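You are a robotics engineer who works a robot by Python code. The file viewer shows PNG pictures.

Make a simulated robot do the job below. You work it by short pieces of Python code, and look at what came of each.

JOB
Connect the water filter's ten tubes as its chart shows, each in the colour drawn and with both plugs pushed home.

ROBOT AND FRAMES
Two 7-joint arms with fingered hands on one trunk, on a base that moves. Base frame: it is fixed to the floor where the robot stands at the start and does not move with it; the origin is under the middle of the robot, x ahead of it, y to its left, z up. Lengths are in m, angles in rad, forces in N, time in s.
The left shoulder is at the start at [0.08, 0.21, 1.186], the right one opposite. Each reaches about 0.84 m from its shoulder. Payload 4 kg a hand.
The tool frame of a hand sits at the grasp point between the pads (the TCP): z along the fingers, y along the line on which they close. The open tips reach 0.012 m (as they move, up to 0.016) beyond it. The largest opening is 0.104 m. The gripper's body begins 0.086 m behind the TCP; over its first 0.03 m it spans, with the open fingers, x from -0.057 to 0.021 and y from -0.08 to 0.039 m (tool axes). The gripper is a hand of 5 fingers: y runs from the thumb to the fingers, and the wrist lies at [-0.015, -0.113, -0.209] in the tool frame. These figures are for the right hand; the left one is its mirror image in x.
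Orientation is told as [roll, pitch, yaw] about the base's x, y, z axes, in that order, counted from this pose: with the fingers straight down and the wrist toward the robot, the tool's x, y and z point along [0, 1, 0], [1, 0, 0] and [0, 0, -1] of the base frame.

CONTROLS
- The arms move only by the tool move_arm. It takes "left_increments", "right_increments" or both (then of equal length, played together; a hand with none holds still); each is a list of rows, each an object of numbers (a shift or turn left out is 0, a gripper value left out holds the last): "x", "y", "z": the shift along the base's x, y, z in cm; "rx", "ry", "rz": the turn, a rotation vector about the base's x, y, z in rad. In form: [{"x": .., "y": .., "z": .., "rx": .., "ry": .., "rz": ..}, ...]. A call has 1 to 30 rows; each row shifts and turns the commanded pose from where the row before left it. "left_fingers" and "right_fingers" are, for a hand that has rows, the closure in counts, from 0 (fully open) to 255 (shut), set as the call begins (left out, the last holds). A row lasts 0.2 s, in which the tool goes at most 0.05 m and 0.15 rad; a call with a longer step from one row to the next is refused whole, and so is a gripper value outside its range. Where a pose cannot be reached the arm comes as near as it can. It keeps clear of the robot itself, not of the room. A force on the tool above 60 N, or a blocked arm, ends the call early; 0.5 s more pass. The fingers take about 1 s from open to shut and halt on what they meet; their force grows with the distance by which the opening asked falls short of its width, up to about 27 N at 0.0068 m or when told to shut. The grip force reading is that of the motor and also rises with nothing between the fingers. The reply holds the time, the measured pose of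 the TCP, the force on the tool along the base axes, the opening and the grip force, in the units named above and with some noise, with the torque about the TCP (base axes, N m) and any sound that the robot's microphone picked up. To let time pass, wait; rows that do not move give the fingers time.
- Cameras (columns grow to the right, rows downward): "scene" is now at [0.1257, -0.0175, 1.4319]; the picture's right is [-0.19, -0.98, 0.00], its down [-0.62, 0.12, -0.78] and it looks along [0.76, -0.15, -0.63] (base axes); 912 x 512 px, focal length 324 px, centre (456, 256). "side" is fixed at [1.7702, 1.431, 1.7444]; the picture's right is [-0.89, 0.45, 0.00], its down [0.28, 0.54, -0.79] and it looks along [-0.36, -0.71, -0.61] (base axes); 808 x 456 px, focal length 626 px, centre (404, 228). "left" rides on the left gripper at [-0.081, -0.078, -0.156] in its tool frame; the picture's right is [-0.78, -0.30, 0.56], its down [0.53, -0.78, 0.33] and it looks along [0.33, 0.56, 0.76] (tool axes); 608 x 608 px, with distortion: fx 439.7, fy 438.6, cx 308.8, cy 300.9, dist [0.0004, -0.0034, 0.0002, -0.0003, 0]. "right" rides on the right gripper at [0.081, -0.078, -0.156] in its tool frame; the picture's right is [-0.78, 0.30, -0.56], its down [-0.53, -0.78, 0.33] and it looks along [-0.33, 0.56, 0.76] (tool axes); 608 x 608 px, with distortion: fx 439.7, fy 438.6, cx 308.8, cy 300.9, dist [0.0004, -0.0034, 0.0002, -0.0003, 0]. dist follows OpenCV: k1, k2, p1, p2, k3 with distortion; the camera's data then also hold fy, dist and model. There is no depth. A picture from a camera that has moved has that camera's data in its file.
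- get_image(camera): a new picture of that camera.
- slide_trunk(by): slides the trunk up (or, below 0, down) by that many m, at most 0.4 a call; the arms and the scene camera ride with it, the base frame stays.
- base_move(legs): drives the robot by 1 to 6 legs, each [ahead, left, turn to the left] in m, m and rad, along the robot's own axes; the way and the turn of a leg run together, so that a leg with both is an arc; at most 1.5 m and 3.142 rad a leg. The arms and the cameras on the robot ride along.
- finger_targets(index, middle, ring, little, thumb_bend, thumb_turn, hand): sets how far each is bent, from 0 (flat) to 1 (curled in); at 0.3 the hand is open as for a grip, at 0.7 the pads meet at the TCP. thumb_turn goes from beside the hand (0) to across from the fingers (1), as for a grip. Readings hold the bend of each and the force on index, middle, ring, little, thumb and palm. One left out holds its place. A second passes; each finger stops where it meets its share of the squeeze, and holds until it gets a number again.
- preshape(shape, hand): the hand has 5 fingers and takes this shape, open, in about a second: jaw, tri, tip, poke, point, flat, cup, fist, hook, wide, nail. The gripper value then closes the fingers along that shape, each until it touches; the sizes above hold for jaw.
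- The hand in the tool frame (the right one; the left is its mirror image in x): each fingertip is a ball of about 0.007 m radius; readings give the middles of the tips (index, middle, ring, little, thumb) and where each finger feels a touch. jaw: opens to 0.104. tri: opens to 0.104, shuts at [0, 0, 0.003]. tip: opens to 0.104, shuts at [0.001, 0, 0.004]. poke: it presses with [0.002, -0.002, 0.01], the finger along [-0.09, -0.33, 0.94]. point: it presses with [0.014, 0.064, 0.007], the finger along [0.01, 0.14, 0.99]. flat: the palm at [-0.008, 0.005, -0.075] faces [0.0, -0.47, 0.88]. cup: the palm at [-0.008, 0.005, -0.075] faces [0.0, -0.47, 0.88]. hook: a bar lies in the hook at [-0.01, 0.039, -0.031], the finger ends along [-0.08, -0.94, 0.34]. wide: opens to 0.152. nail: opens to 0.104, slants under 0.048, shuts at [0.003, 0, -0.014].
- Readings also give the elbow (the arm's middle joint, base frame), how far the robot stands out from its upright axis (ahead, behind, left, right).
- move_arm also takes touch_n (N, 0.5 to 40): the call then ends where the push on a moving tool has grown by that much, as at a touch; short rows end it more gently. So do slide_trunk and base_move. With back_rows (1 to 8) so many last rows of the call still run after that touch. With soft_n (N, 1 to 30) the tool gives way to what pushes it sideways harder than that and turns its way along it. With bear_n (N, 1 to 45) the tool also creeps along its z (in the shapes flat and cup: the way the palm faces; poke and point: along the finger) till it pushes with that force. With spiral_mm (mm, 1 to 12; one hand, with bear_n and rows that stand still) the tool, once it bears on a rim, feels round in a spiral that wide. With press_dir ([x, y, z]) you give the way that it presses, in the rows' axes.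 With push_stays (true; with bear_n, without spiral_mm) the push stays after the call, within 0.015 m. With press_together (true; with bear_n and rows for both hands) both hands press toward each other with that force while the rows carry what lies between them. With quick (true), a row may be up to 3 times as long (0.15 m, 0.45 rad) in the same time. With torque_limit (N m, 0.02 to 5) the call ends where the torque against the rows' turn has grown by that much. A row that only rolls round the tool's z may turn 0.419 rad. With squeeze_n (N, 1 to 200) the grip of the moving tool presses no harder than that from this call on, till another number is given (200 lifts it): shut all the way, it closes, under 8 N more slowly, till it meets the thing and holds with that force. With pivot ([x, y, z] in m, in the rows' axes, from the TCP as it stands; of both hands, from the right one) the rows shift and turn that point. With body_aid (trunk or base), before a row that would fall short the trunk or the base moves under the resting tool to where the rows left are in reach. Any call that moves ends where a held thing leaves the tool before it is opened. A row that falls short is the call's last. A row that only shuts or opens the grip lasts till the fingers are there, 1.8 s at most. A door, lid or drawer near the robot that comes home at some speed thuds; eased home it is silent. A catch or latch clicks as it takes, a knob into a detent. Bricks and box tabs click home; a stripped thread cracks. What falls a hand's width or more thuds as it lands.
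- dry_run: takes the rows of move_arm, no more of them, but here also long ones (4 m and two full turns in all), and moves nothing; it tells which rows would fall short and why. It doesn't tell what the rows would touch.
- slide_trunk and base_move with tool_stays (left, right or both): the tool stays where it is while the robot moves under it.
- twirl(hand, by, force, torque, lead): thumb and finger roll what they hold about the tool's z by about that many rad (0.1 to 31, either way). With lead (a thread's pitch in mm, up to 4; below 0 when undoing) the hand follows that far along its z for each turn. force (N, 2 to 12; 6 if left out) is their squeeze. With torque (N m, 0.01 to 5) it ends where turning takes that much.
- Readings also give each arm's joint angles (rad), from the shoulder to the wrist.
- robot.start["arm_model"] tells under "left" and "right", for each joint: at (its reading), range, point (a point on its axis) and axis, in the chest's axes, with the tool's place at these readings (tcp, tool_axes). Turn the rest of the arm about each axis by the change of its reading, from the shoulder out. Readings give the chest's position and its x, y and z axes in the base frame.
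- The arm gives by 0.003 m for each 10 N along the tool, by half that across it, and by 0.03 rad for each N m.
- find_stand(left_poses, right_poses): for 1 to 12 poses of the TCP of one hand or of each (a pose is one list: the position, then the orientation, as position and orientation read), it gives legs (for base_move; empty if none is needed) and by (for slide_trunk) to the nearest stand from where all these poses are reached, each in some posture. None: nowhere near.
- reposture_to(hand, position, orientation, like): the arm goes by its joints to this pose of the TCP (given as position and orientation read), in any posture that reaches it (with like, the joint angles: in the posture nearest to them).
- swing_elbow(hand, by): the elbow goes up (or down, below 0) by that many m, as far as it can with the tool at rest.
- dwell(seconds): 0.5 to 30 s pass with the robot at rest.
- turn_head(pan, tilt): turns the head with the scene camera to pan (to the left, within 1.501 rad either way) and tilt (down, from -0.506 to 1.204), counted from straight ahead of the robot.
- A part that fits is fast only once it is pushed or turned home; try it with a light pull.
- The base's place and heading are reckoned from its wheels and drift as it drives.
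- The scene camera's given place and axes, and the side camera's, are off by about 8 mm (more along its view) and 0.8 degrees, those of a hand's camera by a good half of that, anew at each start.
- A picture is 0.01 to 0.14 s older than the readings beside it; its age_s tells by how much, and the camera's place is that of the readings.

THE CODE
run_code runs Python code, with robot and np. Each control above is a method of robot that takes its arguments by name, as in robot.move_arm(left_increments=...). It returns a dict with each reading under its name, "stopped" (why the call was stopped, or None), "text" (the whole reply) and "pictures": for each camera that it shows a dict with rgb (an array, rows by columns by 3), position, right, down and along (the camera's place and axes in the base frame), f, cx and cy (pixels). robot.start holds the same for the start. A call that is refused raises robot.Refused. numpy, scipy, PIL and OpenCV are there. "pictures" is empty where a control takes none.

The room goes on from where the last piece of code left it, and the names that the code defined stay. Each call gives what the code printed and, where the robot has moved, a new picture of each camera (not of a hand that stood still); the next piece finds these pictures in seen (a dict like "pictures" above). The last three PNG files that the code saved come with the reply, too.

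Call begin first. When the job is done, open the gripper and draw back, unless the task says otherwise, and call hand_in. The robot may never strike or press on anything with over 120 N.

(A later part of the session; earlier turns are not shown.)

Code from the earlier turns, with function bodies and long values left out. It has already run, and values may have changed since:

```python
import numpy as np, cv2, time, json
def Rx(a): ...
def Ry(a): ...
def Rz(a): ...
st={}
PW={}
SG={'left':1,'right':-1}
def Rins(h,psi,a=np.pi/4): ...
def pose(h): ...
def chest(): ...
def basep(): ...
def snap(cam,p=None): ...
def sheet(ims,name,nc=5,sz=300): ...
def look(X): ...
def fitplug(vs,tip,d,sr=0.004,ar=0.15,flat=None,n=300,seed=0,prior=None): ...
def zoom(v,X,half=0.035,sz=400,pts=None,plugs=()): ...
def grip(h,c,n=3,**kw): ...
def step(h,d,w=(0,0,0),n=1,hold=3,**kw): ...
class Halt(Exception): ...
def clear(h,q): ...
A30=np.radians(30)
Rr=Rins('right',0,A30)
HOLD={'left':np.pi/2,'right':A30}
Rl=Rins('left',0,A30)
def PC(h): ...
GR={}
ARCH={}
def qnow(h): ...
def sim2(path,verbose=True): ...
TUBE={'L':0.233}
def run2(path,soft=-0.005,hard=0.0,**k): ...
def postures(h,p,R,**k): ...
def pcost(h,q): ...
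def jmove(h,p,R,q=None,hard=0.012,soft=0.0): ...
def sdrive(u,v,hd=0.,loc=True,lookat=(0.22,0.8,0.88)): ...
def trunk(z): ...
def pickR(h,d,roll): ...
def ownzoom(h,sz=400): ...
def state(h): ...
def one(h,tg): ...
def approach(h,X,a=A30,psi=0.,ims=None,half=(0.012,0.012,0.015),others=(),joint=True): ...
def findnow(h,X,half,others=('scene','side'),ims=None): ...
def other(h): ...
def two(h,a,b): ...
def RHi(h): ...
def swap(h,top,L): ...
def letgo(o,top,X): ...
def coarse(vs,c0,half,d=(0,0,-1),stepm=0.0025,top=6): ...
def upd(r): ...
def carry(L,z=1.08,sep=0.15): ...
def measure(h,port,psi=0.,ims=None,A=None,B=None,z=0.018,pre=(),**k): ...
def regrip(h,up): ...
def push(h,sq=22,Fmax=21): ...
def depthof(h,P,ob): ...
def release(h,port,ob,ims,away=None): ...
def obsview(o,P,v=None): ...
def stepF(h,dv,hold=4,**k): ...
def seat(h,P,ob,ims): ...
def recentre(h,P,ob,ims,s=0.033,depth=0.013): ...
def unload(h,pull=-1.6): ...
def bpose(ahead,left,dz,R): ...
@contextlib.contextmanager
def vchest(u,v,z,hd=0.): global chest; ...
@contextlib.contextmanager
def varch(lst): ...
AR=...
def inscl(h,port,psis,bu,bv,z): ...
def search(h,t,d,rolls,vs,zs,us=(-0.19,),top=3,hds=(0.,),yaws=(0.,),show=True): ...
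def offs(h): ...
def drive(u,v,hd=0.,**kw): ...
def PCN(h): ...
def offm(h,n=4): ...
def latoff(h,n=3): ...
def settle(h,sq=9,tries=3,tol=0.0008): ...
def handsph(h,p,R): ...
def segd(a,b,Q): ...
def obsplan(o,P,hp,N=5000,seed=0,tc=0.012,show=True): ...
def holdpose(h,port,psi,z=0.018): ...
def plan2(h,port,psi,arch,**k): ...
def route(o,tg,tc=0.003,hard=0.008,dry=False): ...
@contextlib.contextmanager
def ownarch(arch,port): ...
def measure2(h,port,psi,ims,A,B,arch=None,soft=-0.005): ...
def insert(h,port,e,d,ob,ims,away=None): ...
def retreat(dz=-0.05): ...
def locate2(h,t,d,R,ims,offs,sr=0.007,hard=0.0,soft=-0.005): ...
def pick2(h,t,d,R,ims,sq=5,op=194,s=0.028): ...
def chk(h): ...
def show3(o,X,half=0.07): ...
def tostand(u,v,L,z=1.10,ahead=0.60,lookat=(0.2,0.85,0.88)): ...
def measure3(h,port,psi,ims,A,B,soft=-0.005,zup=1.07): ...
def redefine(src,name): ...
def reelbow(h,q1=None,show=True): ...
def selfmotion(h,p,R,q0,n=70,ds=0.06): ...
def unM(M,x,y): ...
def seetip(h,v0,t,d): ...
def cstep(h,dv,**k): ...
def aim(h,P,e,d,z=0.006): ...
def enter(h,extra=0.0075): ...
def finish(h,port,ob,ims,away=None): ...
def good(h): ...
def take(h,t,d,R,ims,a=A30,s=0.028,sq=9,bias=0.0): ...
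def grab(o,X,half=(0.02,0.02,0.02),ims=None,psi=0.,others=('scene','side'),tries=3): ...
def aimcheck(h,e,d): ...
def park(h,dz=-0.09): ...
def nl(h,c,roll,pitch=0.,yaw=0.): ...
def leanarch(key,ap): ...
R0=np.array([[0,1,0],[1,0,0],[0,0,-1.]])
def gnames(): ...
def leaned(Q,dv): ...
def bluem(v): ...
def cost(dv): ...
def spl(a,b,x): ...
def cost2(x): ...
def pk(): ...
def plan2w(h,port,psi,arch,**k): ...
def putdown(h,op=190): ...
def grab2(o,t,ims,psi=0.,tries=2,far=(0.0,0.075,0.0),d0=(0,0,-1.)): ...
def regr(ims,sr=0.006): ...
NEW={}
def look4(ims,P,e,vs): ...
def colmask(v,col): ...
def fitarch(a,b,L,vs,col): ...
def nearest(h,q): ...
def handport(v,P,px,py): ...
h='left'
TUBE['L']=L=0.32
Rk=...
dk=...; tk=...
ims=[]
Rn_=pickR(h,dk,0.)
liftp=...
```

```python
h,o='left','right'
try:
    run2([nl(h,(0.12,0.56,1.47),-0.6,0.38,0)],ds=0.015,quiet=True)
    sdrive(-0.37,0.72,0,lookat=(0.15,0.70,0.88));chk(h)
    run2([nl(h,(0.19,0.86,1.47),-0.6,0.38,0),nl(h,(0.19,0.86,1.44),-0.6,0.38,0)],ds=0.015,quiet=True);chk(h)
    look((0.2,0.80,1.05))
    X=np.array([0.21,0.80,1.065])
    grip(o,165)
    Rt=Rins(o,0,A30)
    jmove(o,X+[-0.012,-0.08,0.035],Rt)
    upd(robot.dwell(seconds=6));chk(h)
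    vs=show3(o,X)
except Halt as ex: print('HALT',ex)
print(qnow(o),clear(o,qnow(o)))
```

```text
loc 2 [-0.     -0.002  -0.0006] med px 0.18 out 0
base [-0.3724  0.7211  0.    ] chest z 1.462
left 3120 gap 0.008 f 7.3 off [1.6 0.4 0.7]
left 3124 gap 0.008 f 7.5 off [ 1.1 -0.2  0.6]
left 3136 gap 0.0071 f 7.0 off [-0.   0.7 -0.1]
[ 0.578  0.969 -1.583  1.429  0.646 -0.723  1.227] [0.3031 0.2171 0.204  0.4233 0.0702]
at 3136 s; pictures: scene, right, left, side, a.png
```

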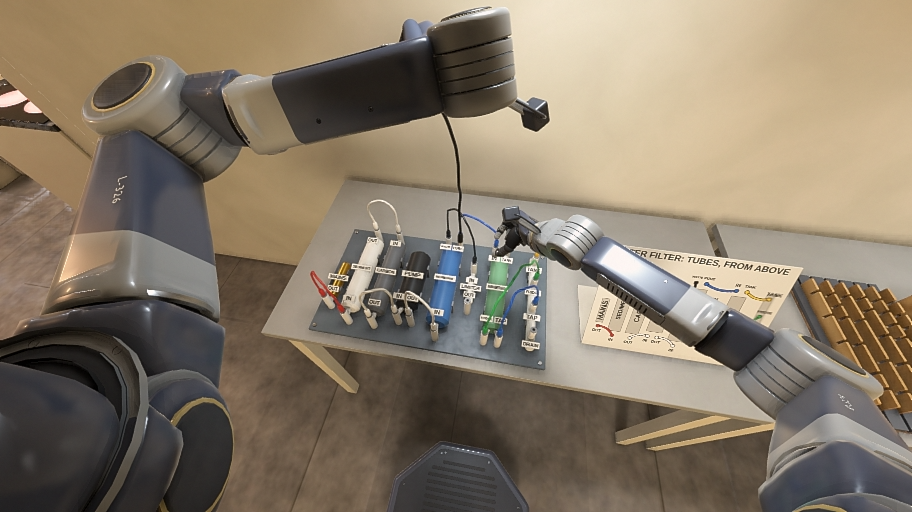

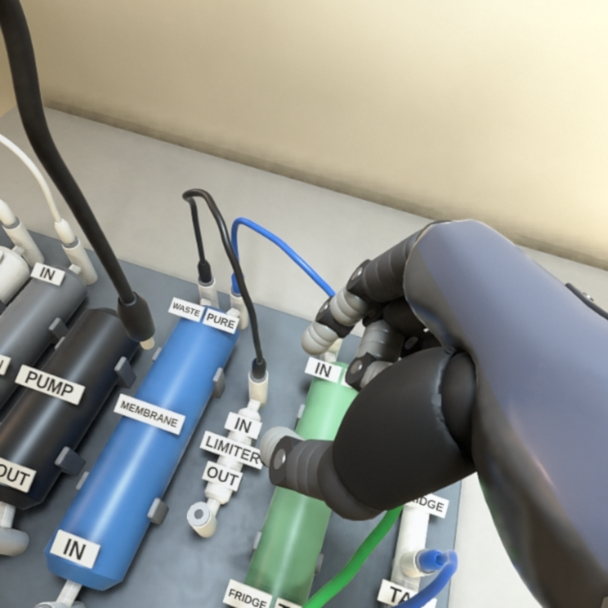

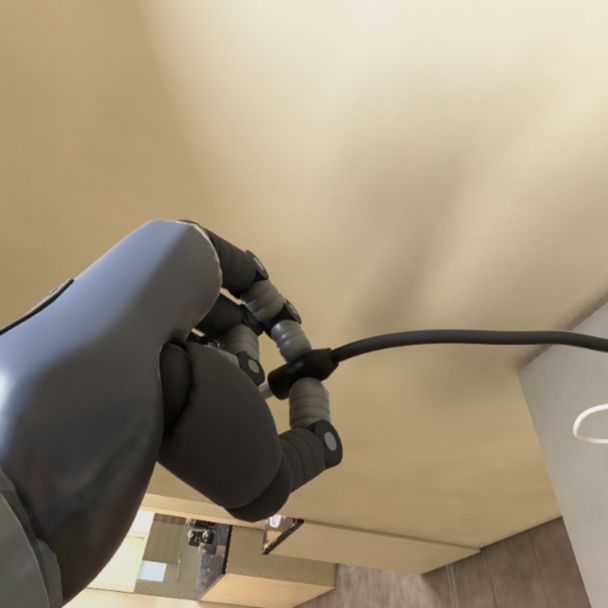

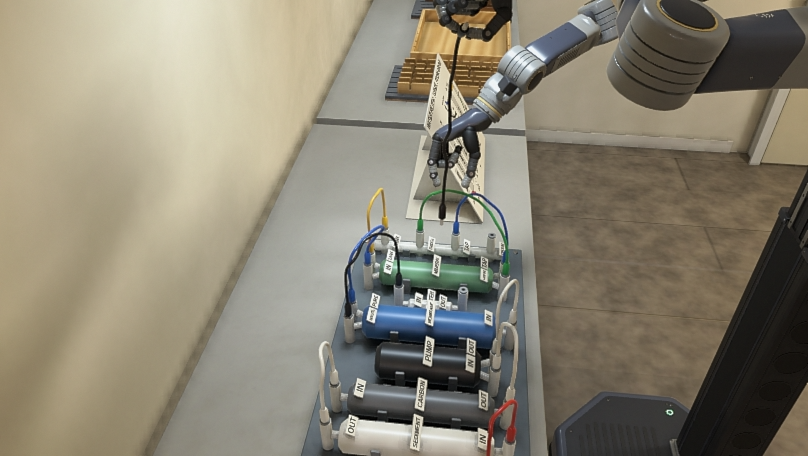

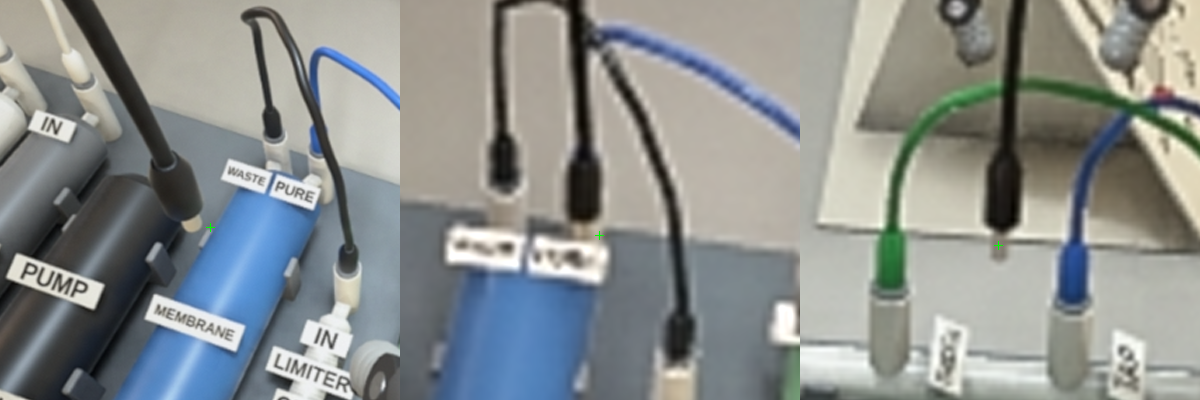

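```python
ims=[]
try:
    upd(robot.dwell(seconds=4))
    grab(o,X+[-0.001,0.006,-0.001],(0.007,0.007,0.007),ims)
    good(o);chk(h)
except Halt as ex: print('HALT',ex)
sheet(ims,'a.png',5,300)
```

```text
hanging [0.2092 0.8064 1.0653] [ 0.0118  0.011  -0.9999] 0.46
hanging [0.2106 0.8064 1.0657] [ 0.0439  0.0412 -0.9982] 0.46
 err mm [-1.7  0.8 -2.8] lat 0.7 0.37
right 3146 gap 0.0094 ff 3.7 3.7 touch [[0.0016, 0.0059, 0.0049], [-0.0007, -0.007, 0.0032]]
right 3146 gap 0.0068 ff 8.2 8.2 touch [[0.0, 0.0065, 0.0045], [-0.0001, -0.0077, 0.0033]]
  lat by tips -0.5 by pc -0.2 gap 0.0067 8.2
right 3148 gap 0.0067 ff 8.2 8.2 touch [[0.0002, 0.0065, 0.0045], [0.0, -0.0067, 0.0031]]
  lat by tips -0.4 by pc -0.1 gap 0.0067 8.3
left 3149 gap 0.0075 f 7.0 off [-0.6  0.1 -0.2]
at 3149 s; pictures: scene, right, side, a.png
```

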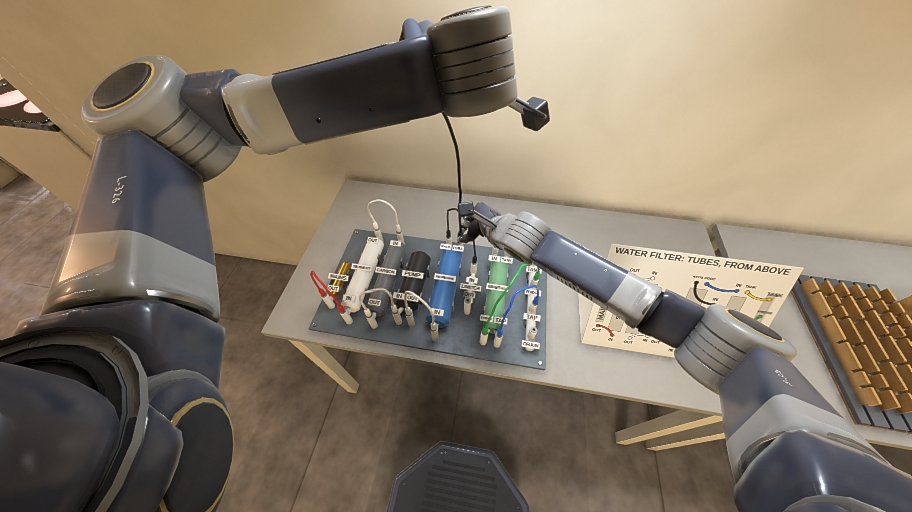

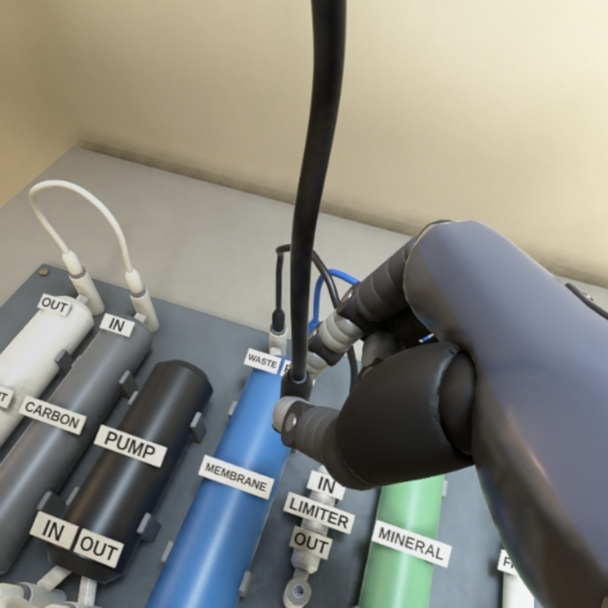

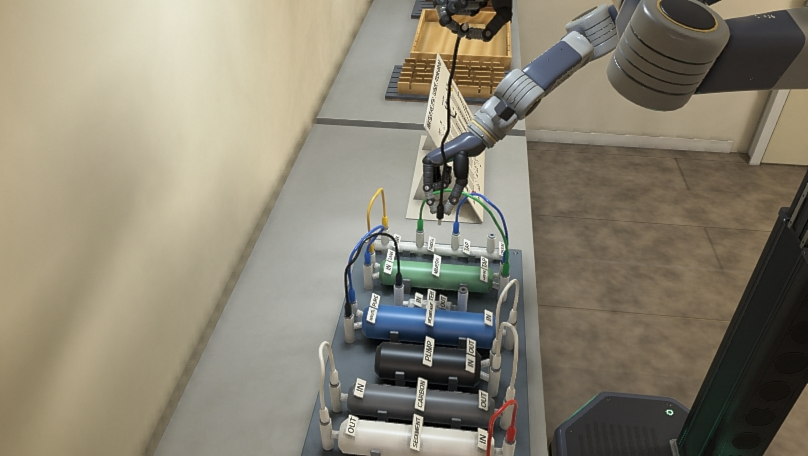

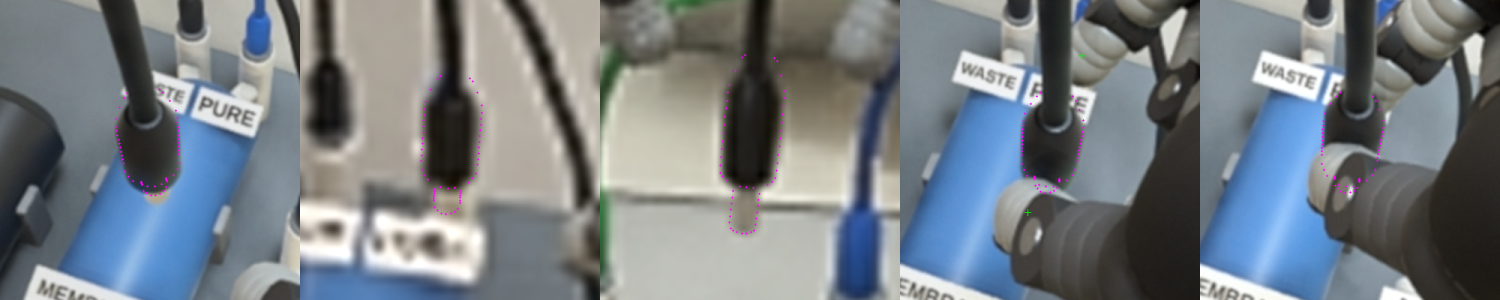

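```python
top=np.array([0.20,0.765,1.37]);X=top+[0.0,0.10,-(L+0.008)]
RH7r=Ry(-0.35)@Rx(SG['right']*0.7)@R0
try:
    sp=swap('right',top,L)[:1]+[two('right',(top,RH7r),(X+[0,0.0,0.035],Rins('left',0,0.95)))]
    TUBE['L']=0.345
    sim2(sp)
    for w_ in sp:
        run2([w_],ds=0.02,quiet=True);chk('right');chk('left')
    TUBE['L']=L
    good('right')
    grip('left',160,n=3);HOLD['left']=None
    run2([one('left',(X+[-0.005,0.075,0.03],Rins('left',0,A30)))],ds=0.015,hold=3,quiet=True)
    upd(robot.preshape(shape='tip',hand='left'));grip('left',165)
    upd(robot.dwell(seconds=6));chk('right')
    vs=show3('left',X)
except Halt as ex: print('HALT',ex)
TUBE['L']=L
```

```text
ik 0.0000 arms 0.072 tab/filt/chart/wall/tubes [0.327 0.241 0.277 0.412 0.12 ] span 0.254
ik 0.0000 arms 0.046 tab/filt/chart/wall/tubes [0.253 0.167 0.338 0.42  0.097] span 0.290
right 3152 gap 0.0067 f 8.2 off [-0.6  0.9 -0.7]
left 3152 gap 0.0068 f 6.8 off [ 0.8  0.8 -0.2]
right 3154 gap 0.0069 f 8.9 off [-0.4  0.4 -0.3]
left 3154 gap 0.0068 f 6.8 off [0.9 0.3 0.1]
  lat by tips -0.5 by pc 0.2 gap 0.0069 8.9
right 3169 gap 0.0068 f 8.8 off [-0.2  0.6  0.1]
at 3169 s; pictures: scene, right, left, side, a.png
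```

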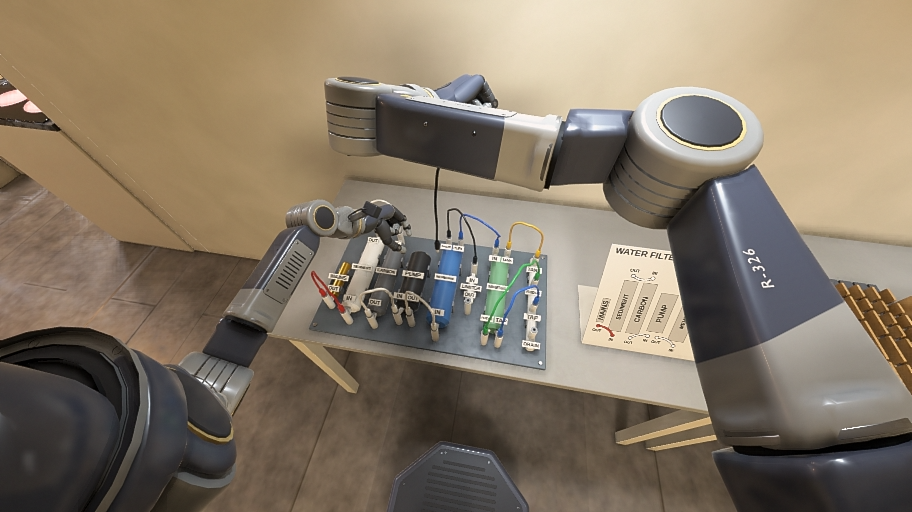

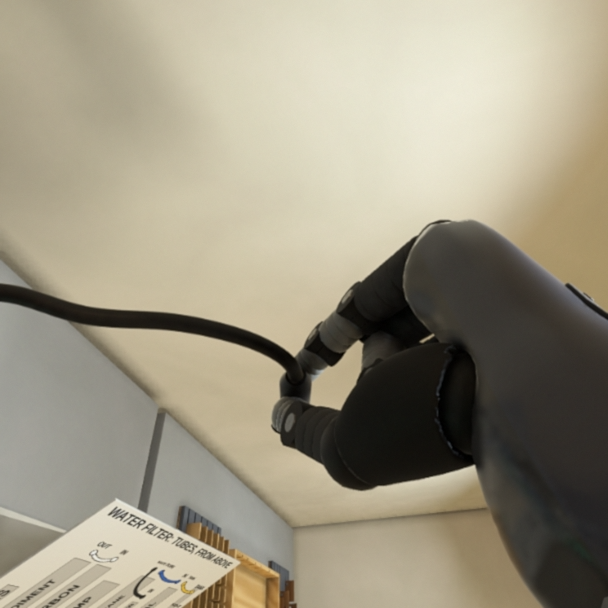

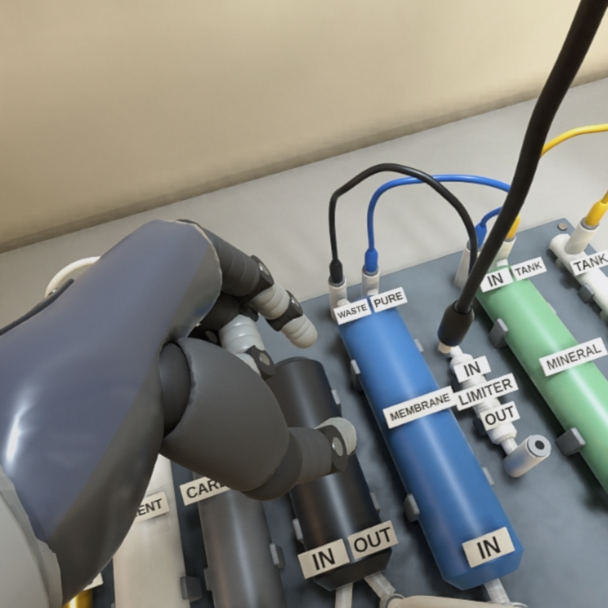

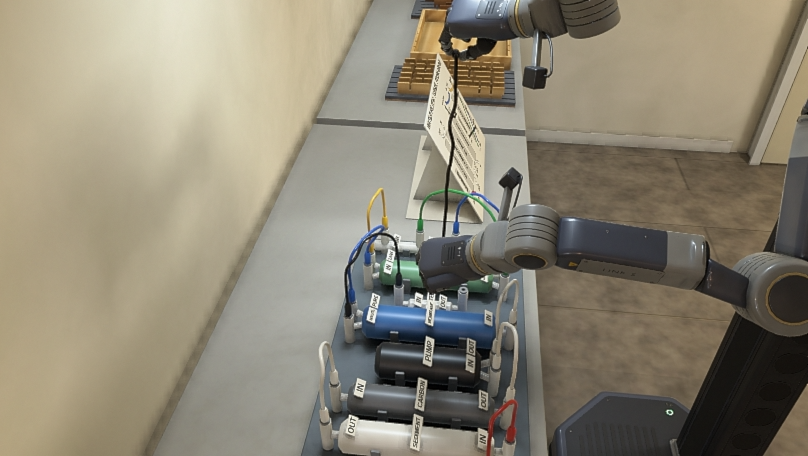

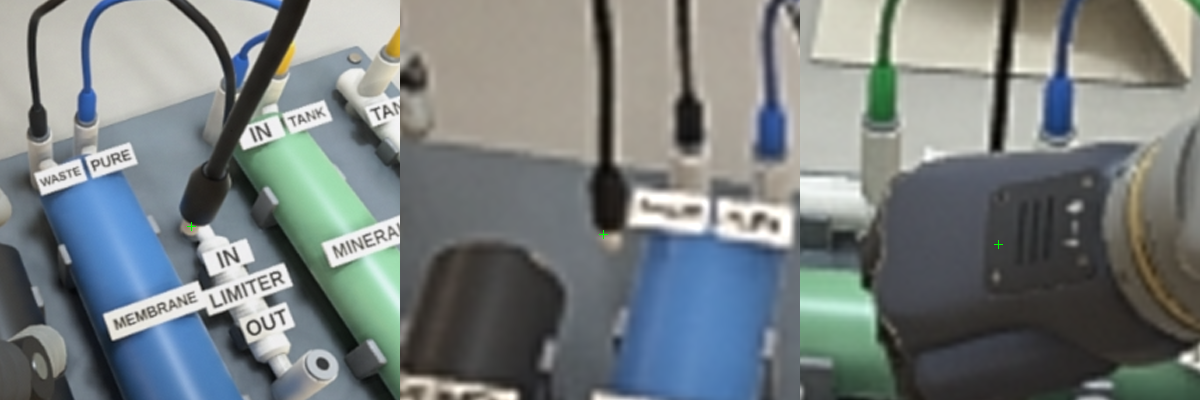

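```python
ims=[]
try:
    upd(robot.dwell(seconds=5))
    grab('left',X+[0.002,-0.003,-0.006],(0.007,0.007,0.009),ims,others=('scene',),tries=2)
    good('left');chk('right')
except Halt as ex: print('HALT',ex)
sheet(ims,'a.png',4,300)
```

```text
hanging [0.2038 0.8623 1.0319] [ 0.0508  0.0147 -0.9986] 0.51
hanging [0.2048 0.8623 1.0295] [ 0.0618  0.0058 -0.9981] 0.49
 err mm [-0.3 -3.1  0.1] lat 3.1 0.39
 err mm [-0.2  2.7  0.3] lat -2.7 0.45
 err mm [ 0.9 -1.3 -0.1] lat 1.3 0.43
 err mm [ 0.7 -1.1 -0. ] lat 1.1 0.44
left 3181 gap 0.0071 ff 4.4 4.6 touch [[-0.0008, 0.0072, 0.0044], [0.0007, -0.0058, 0.0031]]
left 3182 gap 0.0069 ff 9.3 9.2 touch [[-0.0004, 0.0071, 0.0044], [0.0004, -0.0063, 0.0027]]
  lat by tips -0.6 by pc -0.1 gap 0.0058 9.2
left 3183 gap 0.0058 ff 9.2 9.3 touch [[-0.0013, 0.0076, 0.0054], [0.0011, -0.0062, 0.0032]]
  lat by tips -0.7 by pc -0.2 gap 0.0058 9.2
right 3184 gap 0.0068 f 8.9 off [-1.  -0.8 -0.2]
at 3184 s; pictures: scene, left, side, a.png
```

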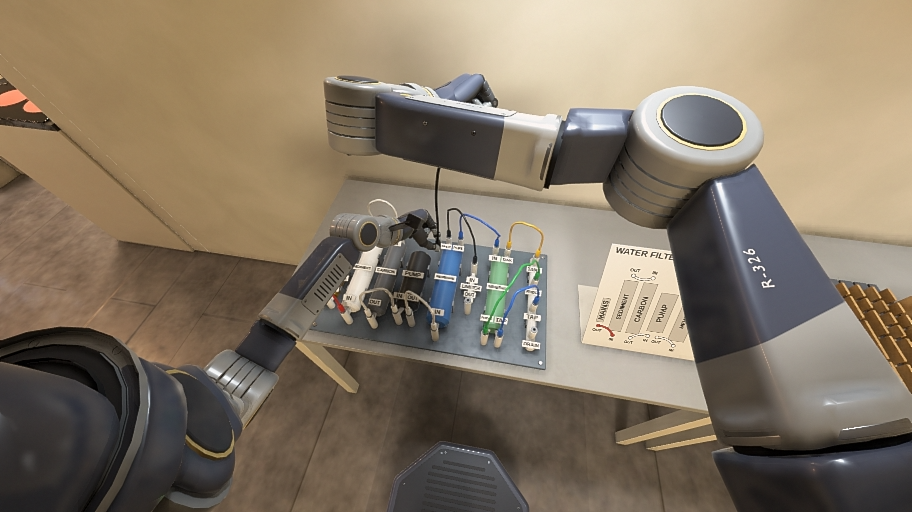

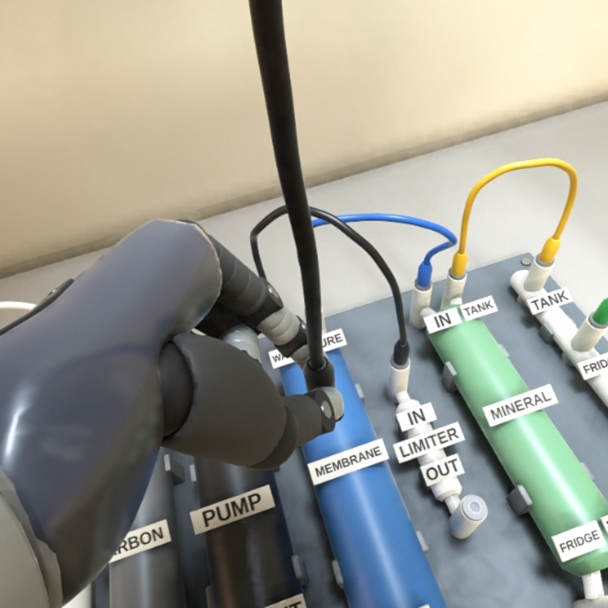

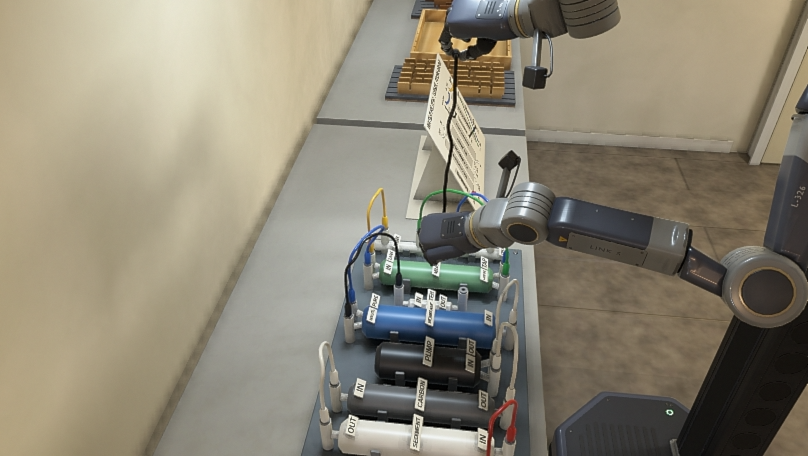

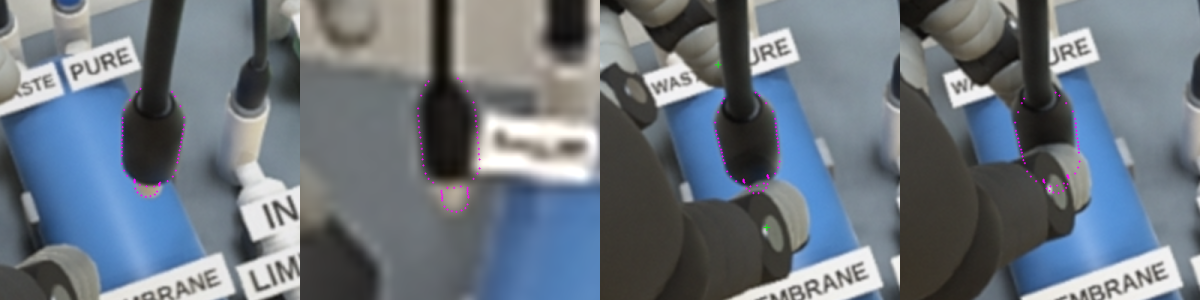

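```python
ims=[]
try:
    TUBE['L']=0.36
    pl_,Rl_=pose('left');pr_,Rr_=pose('right')
    run2([((pl_+[0,0.02,0.04],Rl_),(pr_+[0,0,-0.04],Rx(0.3)@Rr_))],ds=0.02,quiet=True)
    TUBE['L']=L
    carry(L,z=1.16)
    c=(pose('left')[0]+pose('right')[0])/2
    run2([((c+[0,0.07,0],Rz(-0.25)@Rl),(c-[0,0.07,0],Rz(0.25)@Rr))],ds=0.02,hold=3,quiet=True)
    for hh in SG: chk(hh)
    regr(ims)
except Halt as ex: print('HALT',ex)
TUBE['L']=L
sheet(ims,'a.png',4,400)
for hh in SG:
    t1,d1=NEW[hh];s_=(t1-PC(hh))@d1;GR[hh]=((PC(hh)+s_*d1+t1)/2,d1)
k='blackB';print(AR[k])
for ub in (-0.48,-0.43):
  for vb in (0.68,):
    with vchest(ub,vb,1.40):
        for hh,pt,pss in (('left','lim_out',(-0.8,-0.6,-0.4,-0.2,0,0.3)),('right','drain',(0.2,0.0,-0.2,-0.4,-0.6))):
            for ps in pss:
                hp=holdpose(hh,pt,ps,-0.014);qs=postures(hh,*hp)
                if not qs: print(ub,hh,ps,None);continue
                q=min(qs,key=lambda q:pcost(hh,q));c=clear(hh,q);print(ub,hh,ps,round(pcost(hh,q),2),c[1:].round(3),nearest(hh,q)[0][1:3],q.round(2))
```

```text
left 3190 gap 0.0054 f 9.2 off [0.  1.  0.3]
right 3190 gap 0.0069 f 8.0 off [-0.2 -0.2 -0.4]
left s 0.0279 off axis 0.0027 [ 0.516 -0.043  0.855] [0.496 0.026 0.868] 0.36
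right s 0.0326 off axis 0.0015 [-0.547 -0.006  0.837] [-0.526  0.019  0.85 ] 0.37
('lim_out', 'drain', 0.32)
-0.48 left -0.8 None
-0.48 left -0.6 None
-0.48 left -0.4 None
-0.48 left -0.2 0.85 [ 0.014  0.316  0.454 -0.022] ('pump_out', 10) [ 0.28  0.81 -0.95  0.43  1.68 -0.61 -0.6 ]
-0.48 left 0 1.23 [ 0.014  0.321  0.46  -0.033] ('pump_out', 10) [ 0.39  0.73 -1.1   0.66  1.37 -0.42 -0.09]
-0.48 left 0.3 0.66 [ 0.014  0.323  0.467 -0.016] ('pump_out', 10) [ 0.46  0.68 -1.27  0.84  0.4  -0.36  1.14]
-0.48 right 0.2 0.05 [0.022 0.076 0.508 0.03 ] ('min_tap', 12) [ 0.54  0.69 -1.2   0.81  1.49 -0.59 -0.28]
-0.48 right 0.0 0.03 [0.022 0.08  0.514 0.034] ('min_tap', 12) [ 0.64  0.66 -1.36  0.96  1.15 -0.42  0.24]
-0.48 right -0.2 0.03 [0.023 0.086 0.518 0.04 ] ('min_tap', 12) [ 0.69  0.65 -1.49  1.06  0.54 -0.38  1.02]
-0.48 right -0.4 0.03 [0.024 0.094 0.523 0.046] ('min_tap', 12) [ 0.59  0.42 -1.15  1.13  0.1  -0.52  1.22]
-0.48 right -0.6 0.04 [0.025 0.104 0.529 0.052] ('min_tap', 12) [ 0.61  0.63 -1.59  1.15 -0.16 -0.7   2.03]
-0.43 left -0.8 None
-0.43 left -0.6 0.34 [0.014 0.304 0.435 0.018] ('pump_out', 10) [ 0.26  0.95 -1.44  0.24  2.34 -0.91 -1.05]
-0.43 left -0.4 0.35 [ 0.014  0.31   0.444 -0.004] ('pump_out', 10) [ 0.42  0.76 -1.03  0.58  1.66 -0.76 -0.69]
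-0.43 left -0.2 0.83 [ 0.014  0.316  0.454 -0.022] ('pump_out', 10) [ 0.56  0.69 -1.21  0.8   1.51 -0.56 -0.34]
-0.43 left 0 1.23 [ 0.014  0.321  0.46  -0.033] ('pump_out', 10) [ 0.66  0.66 -1.37  0.95  1.13 -0.39  0.21]
-0.43 left 0.3 0.66 [ 0.014  0.323  0.467 -0.016] ('pump_out', 10) [ 0.59  0.43 -1.08  1.08  0.27 -0.47  0.91]
-0.43 right 0.2 0.05 [0.022 0.076 0.508 0.03 ] ('min_tap', 12) [ 0.81  0.65 -1.48  1.06  1.39 -0.53 -0.11]
-0.43 right 0.0 0.04 [0.022 0.08  0.514 0.034] ('min_tap', 12) [ 0.79  0.92 -2.01  1.18  0.66 -0.16  1.25]
-0.43 right -0.2 0.05 [0.023 0.086 0.518 0.04 ] ('min_tap', 12) [ 0.93  0.38 -1.43  1.26  0.45 -0.5   0.75]
-0.43 right -0.4 0.06 [0.024 0.094 0.523 0.046] ('min_tap', 12) [ 0.96  0.4  -1.58  1.31 -0.02 -0.55  1.4 ]
-0.43 right -0.6 0.06 [0.025 0.104 0.529 0.052] ('min_tap', 12) [ 0.8   0.63 -1.86  1.33 -0.24 -0.79  2.18]
at 3190 s; pictures: scene, right, left, side, a.png
```

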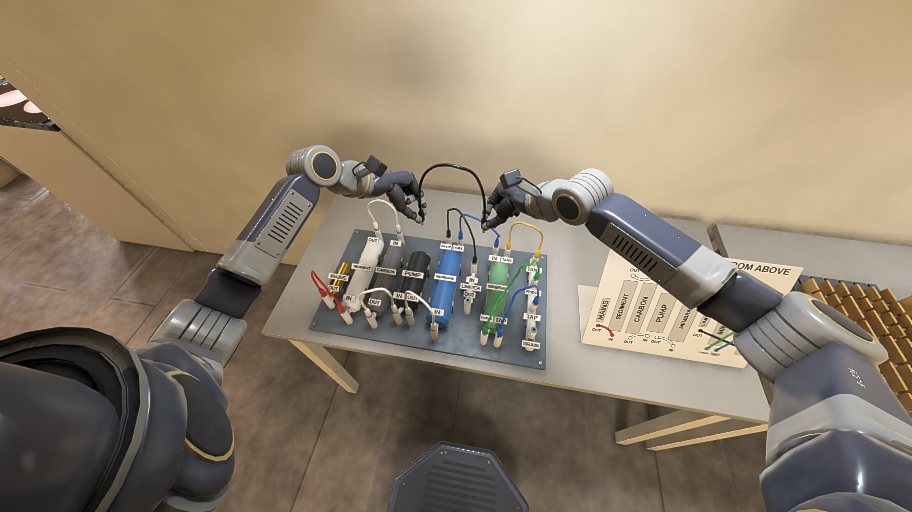

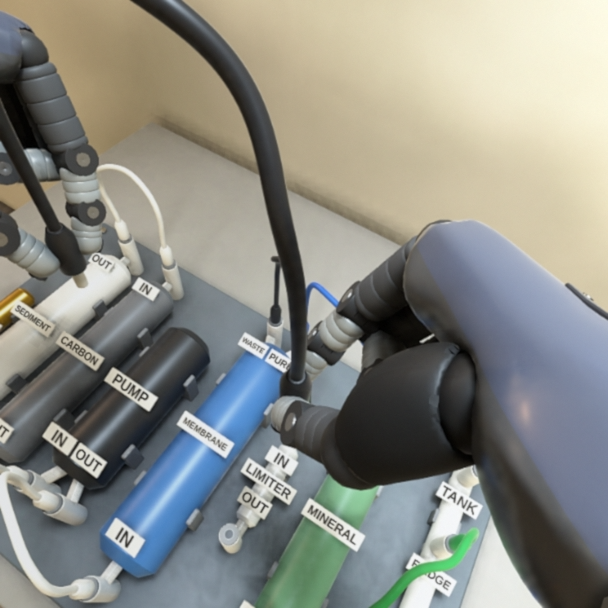

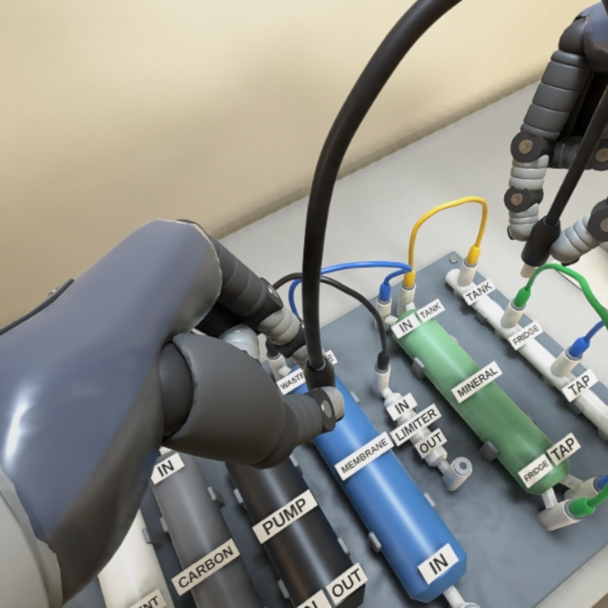

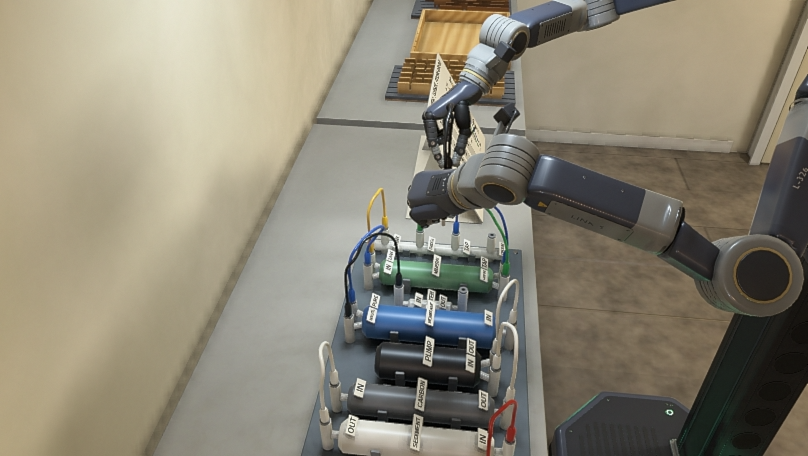

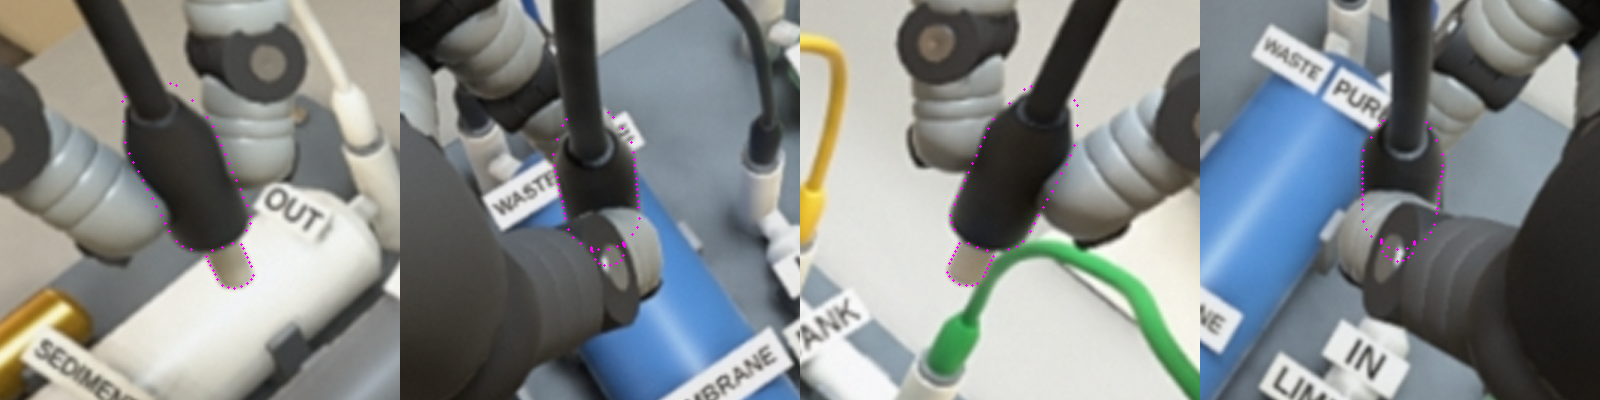

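```python
for ub,vb,zb in ((-0.40,0.68,1.36),(-0.40,0.76,1.36),(-0.36,0.70,1.40),(-0.36,0.78,1.40),(-0.42,0.74,1.32)):
    with vchest(ub,vb,zb):
        for hh,pt,pss in (('left','lim_out',(-0.7,-0.55,0.6,0.8)),('right','drain',(0.1,-0.2))):
            for ps in pss:
                hp=holdpose(hh,pt,ps,-0.014);qs=postures(hh,*hp)
                if not qs: print(ub,vb,zb,hh,ps,None);continue
                q=min(qs,key=lambda q:pcost(hh,q));c=clear(hh,q);print(ub,vb,zb,hh,ps,round(pcost(hh,q),2),c[[1,2,4]].round(3),nearest(hh,q)[0][1:3],q.round(2))
vs=[snap(c) for c in('right','scene','side')]
sheet([zoom(v,np.array([0.08,0.9,0.96]),half=0.1,pts=list(ARCH['pump_out'])) for v in vs],'a.png',3,400)
```

```text
-0.4 0.68 1.36 left -0.7 0.12 [0.014 0.301 0.018] ('car_out', 7) [ 0.42  0.8  -0.92  0.63  1.56 -1.08 -0.81]
-0.4 0.68 1.36 left -0.55 0.14 [0.014 0.305 0.012] ('pump_out', 10) [ 0.54  0.73 -1.03  0.8   1.51 -0.95 -0.62]
-0.4 0.68 1.36 left 0.6 0.27 [0.014 0.311 0.003] ('pump_out', 16) [ 0.78  0.4  -1.43  1.38 -0.24 -0.81  1.66]
-0.4 0.68 1.36 left 0.8 0.22 [0.014 0.295 0.009] ('pump_out', 15) [ 0.62  0.41 -1.38  1.36 -0.37 -1.    1.95]
-0.4 0.68 1.36 right 0.1 0.05 [0.022 0.078 0.032] ('min_tap', 12) [ 0.92  0.98 -2.03  1.38  0.94 -0.24  0.9 ]
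-0.4 0.68 1.36 right -0.2 0.07 [0.023 0.086 0.04 ] ('min_tap', 12) [ 0.9   0.97 -2.12  1.5   0.01 -0.49  2.03]
-0.4 0.76 1.36 left -0.7 0.13 [0.014 0.301 0.02 ] ('car_out', 7) [ 0.34  0.94 -1.48  0.65  2.07 -0.79 -0.73]
-0.4 0.76 1.36 left -0.55 0.14 [0.014 0.305 0.012] ('pump_out', 10) [ 0.38  0.74 -1.09  0.82  1.5  -0.8  -0.46]
-0.4 0.76 1.36 left 0.6 0.28 [0.014 0.311 0.003] ('pump_out', 16) [ 0.42  0.61 -1.53  1.27 -0.21 -0.97  2.07]
-0.4 0.76 1.36 left 0.8 0.24 [0.014 0.295 0.009] ('pump_out', 15) [ 0.26  0.79 -1.7   1.22 -0.07 -1.2   2.45]
-0.4 0.76 1.36 right 0.1 0.08 [0.022 0.078 0.032] ('min_tap', 12) [ 1.02  0.3  -0.97  1.33  0.96 -0.98 -0.23]
-0.4 0.76 1.36 right -0.2 0.11 [0.023 0.086 0.04 ] ('min_tap', 12) [ 1.09  1.07 -2.19  1.48  0.1  -0.28  1.93]
-0.36 0.7 1.4 left -0.7 0.12 [0.014 0.301 0.02 ] ('car_out', 7) [ 0.51  0.71 -1.14  0.73  1.65 -0.95 -0.82]
-0.36 0.7 1.4 left -0.55 0.14 [0.014 0.305 0.012] ('pump_out', 10) [ 0.64  0.67 -1.29  0.88  1.62 -0.8  -0.64]
-0.36 0.7 1.4 left 0.6 0.3 [0.014 0.311 0.003] ('pump_out', 16) [ 0.88  0.41 -1.73  1.35 -0.39 -0.8   1.96]
-0.36 0.7 1.4 left 0.8 0.23 [0.014 0.295 0.009] ('pump_out', 15) [ 0.69  0.41 -1.64  1.32 -0.46 -1.02  2.19]
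-0.36 0.7 1.4 right 0.1 0.09 [0.022 0.078 0.032] ('min_tap', 12) [ 1.    0.97 -2.22  1.37  0.51 -0.1   1.31]
-0.36 0.7 1.4 right -0.2 0.11 [0.023 0.086 0.04 ] ('min_tap', 12) [ 1.19  0.75 -2.17  1.49 -0.06 -0.4   1.77]
-0.36 0.78 1.4 left -0.7 0.13 [0.014 0.301 0.017] ('car_out', 7) [ 0.33  0.72 -1.16  0.73  1.66 -0.8  -0.69]
-0.36 0.78 1.4 left -0.55 0.14 [0.014 0.305 0.012] ('pump_out', 10) [ 0.44  0.67 -1.29  0.87  1.57 -0.65 -0.47]
-0.36 0.78 1.4 left 0.6 0.3 [0.014 0.311 0.003] ('pump_out', 16) [ 0.39  0.57 -1.66  1.23 -0.32 -0.99  2.27]
-0.36 0.78 1.4 left 0.8 0.28 [0.014 0.295 0.009] ('pump_out', 15) [ 0.19  0.71 -1.76  1.16 -0.14 -1.22  2.59]
-0.36 0.78 1.4 right 0.1 0.15 [0.022 0.078 0.032] ('min_tap', 12) [ 1.41  0.66 -1.85  1.3   1.46 -0.55 -0.22]
-0.36 0.78 1.4 right -0.2 0.15 [0.023 0.086 0.04 ] ('min_tap', 12) [ 1.43  0.78 -2.14  1.45  0.57 -0.26  1.02]
-0.42 0.74 1.32 left -0.7 0.13 [0.014 0.301 0.015] ('car_out', 7) [ 0.38  1.   -1.38  0.68  1.97 -0.89 -0.66]
-0.42 0.74 1.32 left -0.55 0.14 [0.014 0.305 0.012] ('pump_out', 10) [ 0.48  0.97 -1.47  0.85  1.87 -0.72 -0.44]
-0.42 0.74 1.32 left 0.6 0.27 [0.014 0.311 0.003] ('pump_out', 16) [ 0.47  0.64 -1.44  1.36 -0.13 -1.01  1.91]
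-0.42 0.74 1.32 left 0.8 0.22 [0.014 0.295 0.009] ('pump_out', 15) [ 0.34  0.85 -1.66  1.31 -0.   -1.22  2.34]
-0.42 0.74 1.32 right 0.1 0.06 [0.022 0.078 0.032] ('min_tap', 12) [ 0.85  0.35 -0.85  1.39  0.89 -1.03 -0.08]
-0.42 0.74 1.32 right -0.2 0.08 [0.023 0.086 0.04 ] ('min_tap', 12) [ 1.07  1.03 -2.02  1.55  0.43 -0.42  1.54]
at 3190 s; pictures: a.png
```

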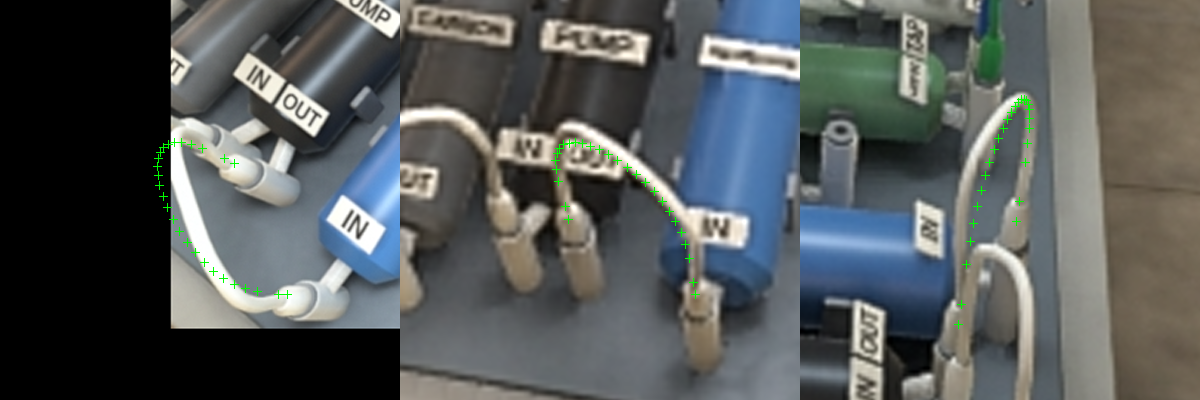

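```python
try:
    b=basep();c=np.array([b[0]+0.53,b[1],1.18])
    run2([((c+[0,0.08,0],Rl),(c-[0,0.08,0],Rr))],ds=0.025,quiet=True)
    for hh in SG: reelbow(hh,show=False)
    sdrive(-0.40,0.68,0,lookat=(0.13,0.68,0.88))
    trunk(1.38)
    for hh in SG: chk(hh)
    AB={}
    for hh,pt,ps in (('right','drain',-0.1),('left','lim_out',-0.65)):
        try: AB[hh]=obsplanw(other(hh),PW[pt],holdpose(hh,pt,ps),N=20000,umax=225,dumax=0.04,minsep=0.10,tc=0.016)
        except Halt as ex: print(hh,ex)
except Halt as ex: print('HALT',ex)
print(pose('left')[0],pose('right')[0],basep())
```

```text
loc 2 [ 0.0006 -0.0002 -0.0008] med px 0.17 out 0
base [-0.3992  0.6781 -0.0001] chest z 1.46
left 3201 gap 0.0057 f 9.4 off [-0.2  0.6  0.9]
right 3201 gap 0.0066 f 8.1 off [-0.1  1.7  0.1]
obs 250 angle 0.79 [(array([0.011, 0.148, 0.09 ]), np.float64(1.43), np.float64(1.22)), (array([-0.138,  0.103,  0.046]), np.float64(1.4), np.float64(0.43))]
obs 250 angle 0.80 [(array([-0.054, -0.187,  0.051]), np.float64(1.6), np.float64(-1.09)), (array([-0.155, -0.093,  0.046]), np.float64(1.51), np.float64(-0.29))]
[0.1285 0.7628 1.1013] [0.128  0.6018 1.1011] [-0.3992  0.6781 -0.0001]
at 3201 s; pictures: scene, right, left, side
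```

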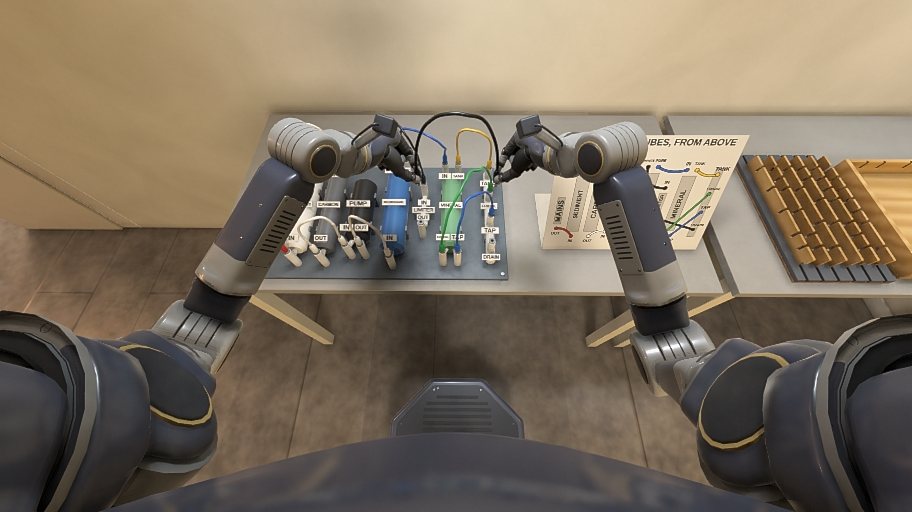

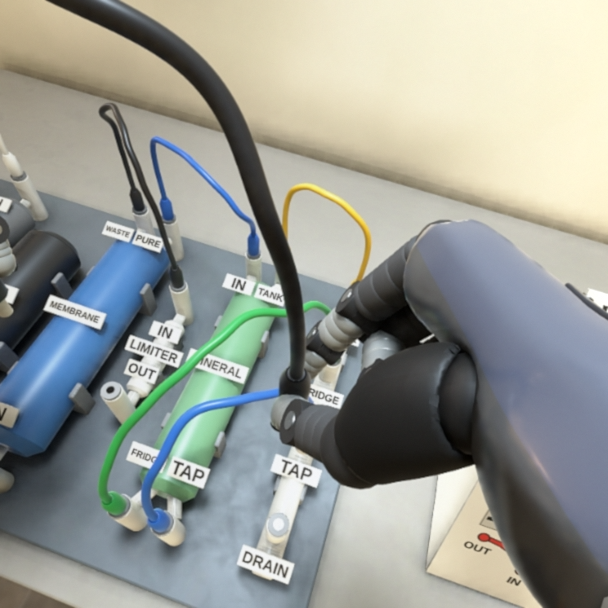

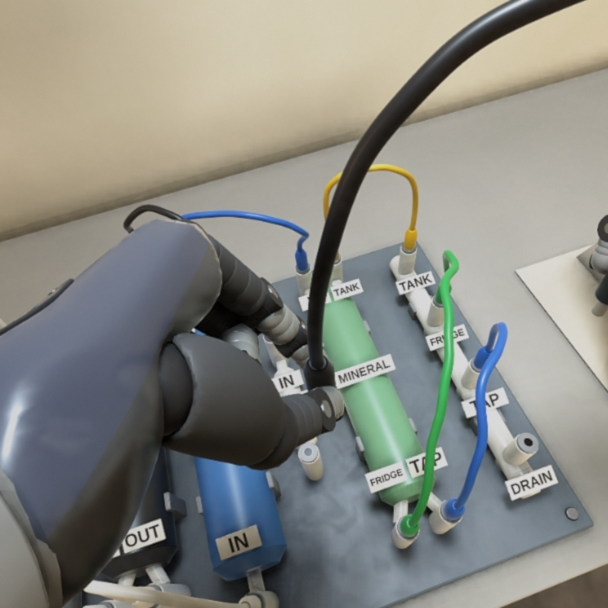

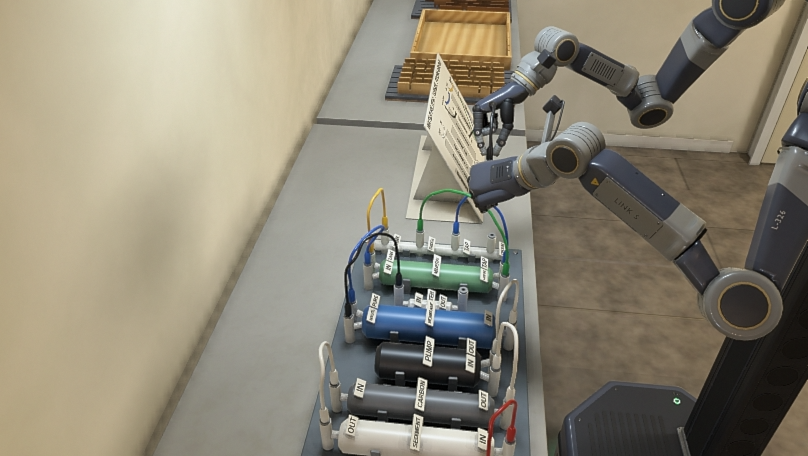

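```python
h,o='right','left';port='drain';psi=-0.1;ims=[];A,B=AB['right']
try:
    P,e,d,oa,ob=measure3(h,port,psi,ims,A,B,zup=1.09,soft=0.0)
    aimcheck(h,e,d)
    for hh in SG: chk(hh)
except Halt as ex: print('HALT',ex)
if ims: look4(ims,P,e,(oa,ob));sheet(ims,'a.png',2,500)
```

```text
stereo tip-port [ 2.4  3.4 19.1] kin [ 1.8  2.1 17.3] d [-0.017  0.05  -0.999] 0.36
after straightening 0.0 [0.103 0.022 0.085 0.518 0.038] [ 0.75  0.08 -0.87  1.42  0.47 -0.71  0.18]
left 3207 gap 0.0037 f 9.1 off [0.2 0.8 0.2]
right 3207 gap 0.0074 f 8.7 off [-0.5 -0.  -0.1]
at 3207 s; pictures: scene, right, left, side, a.png
```

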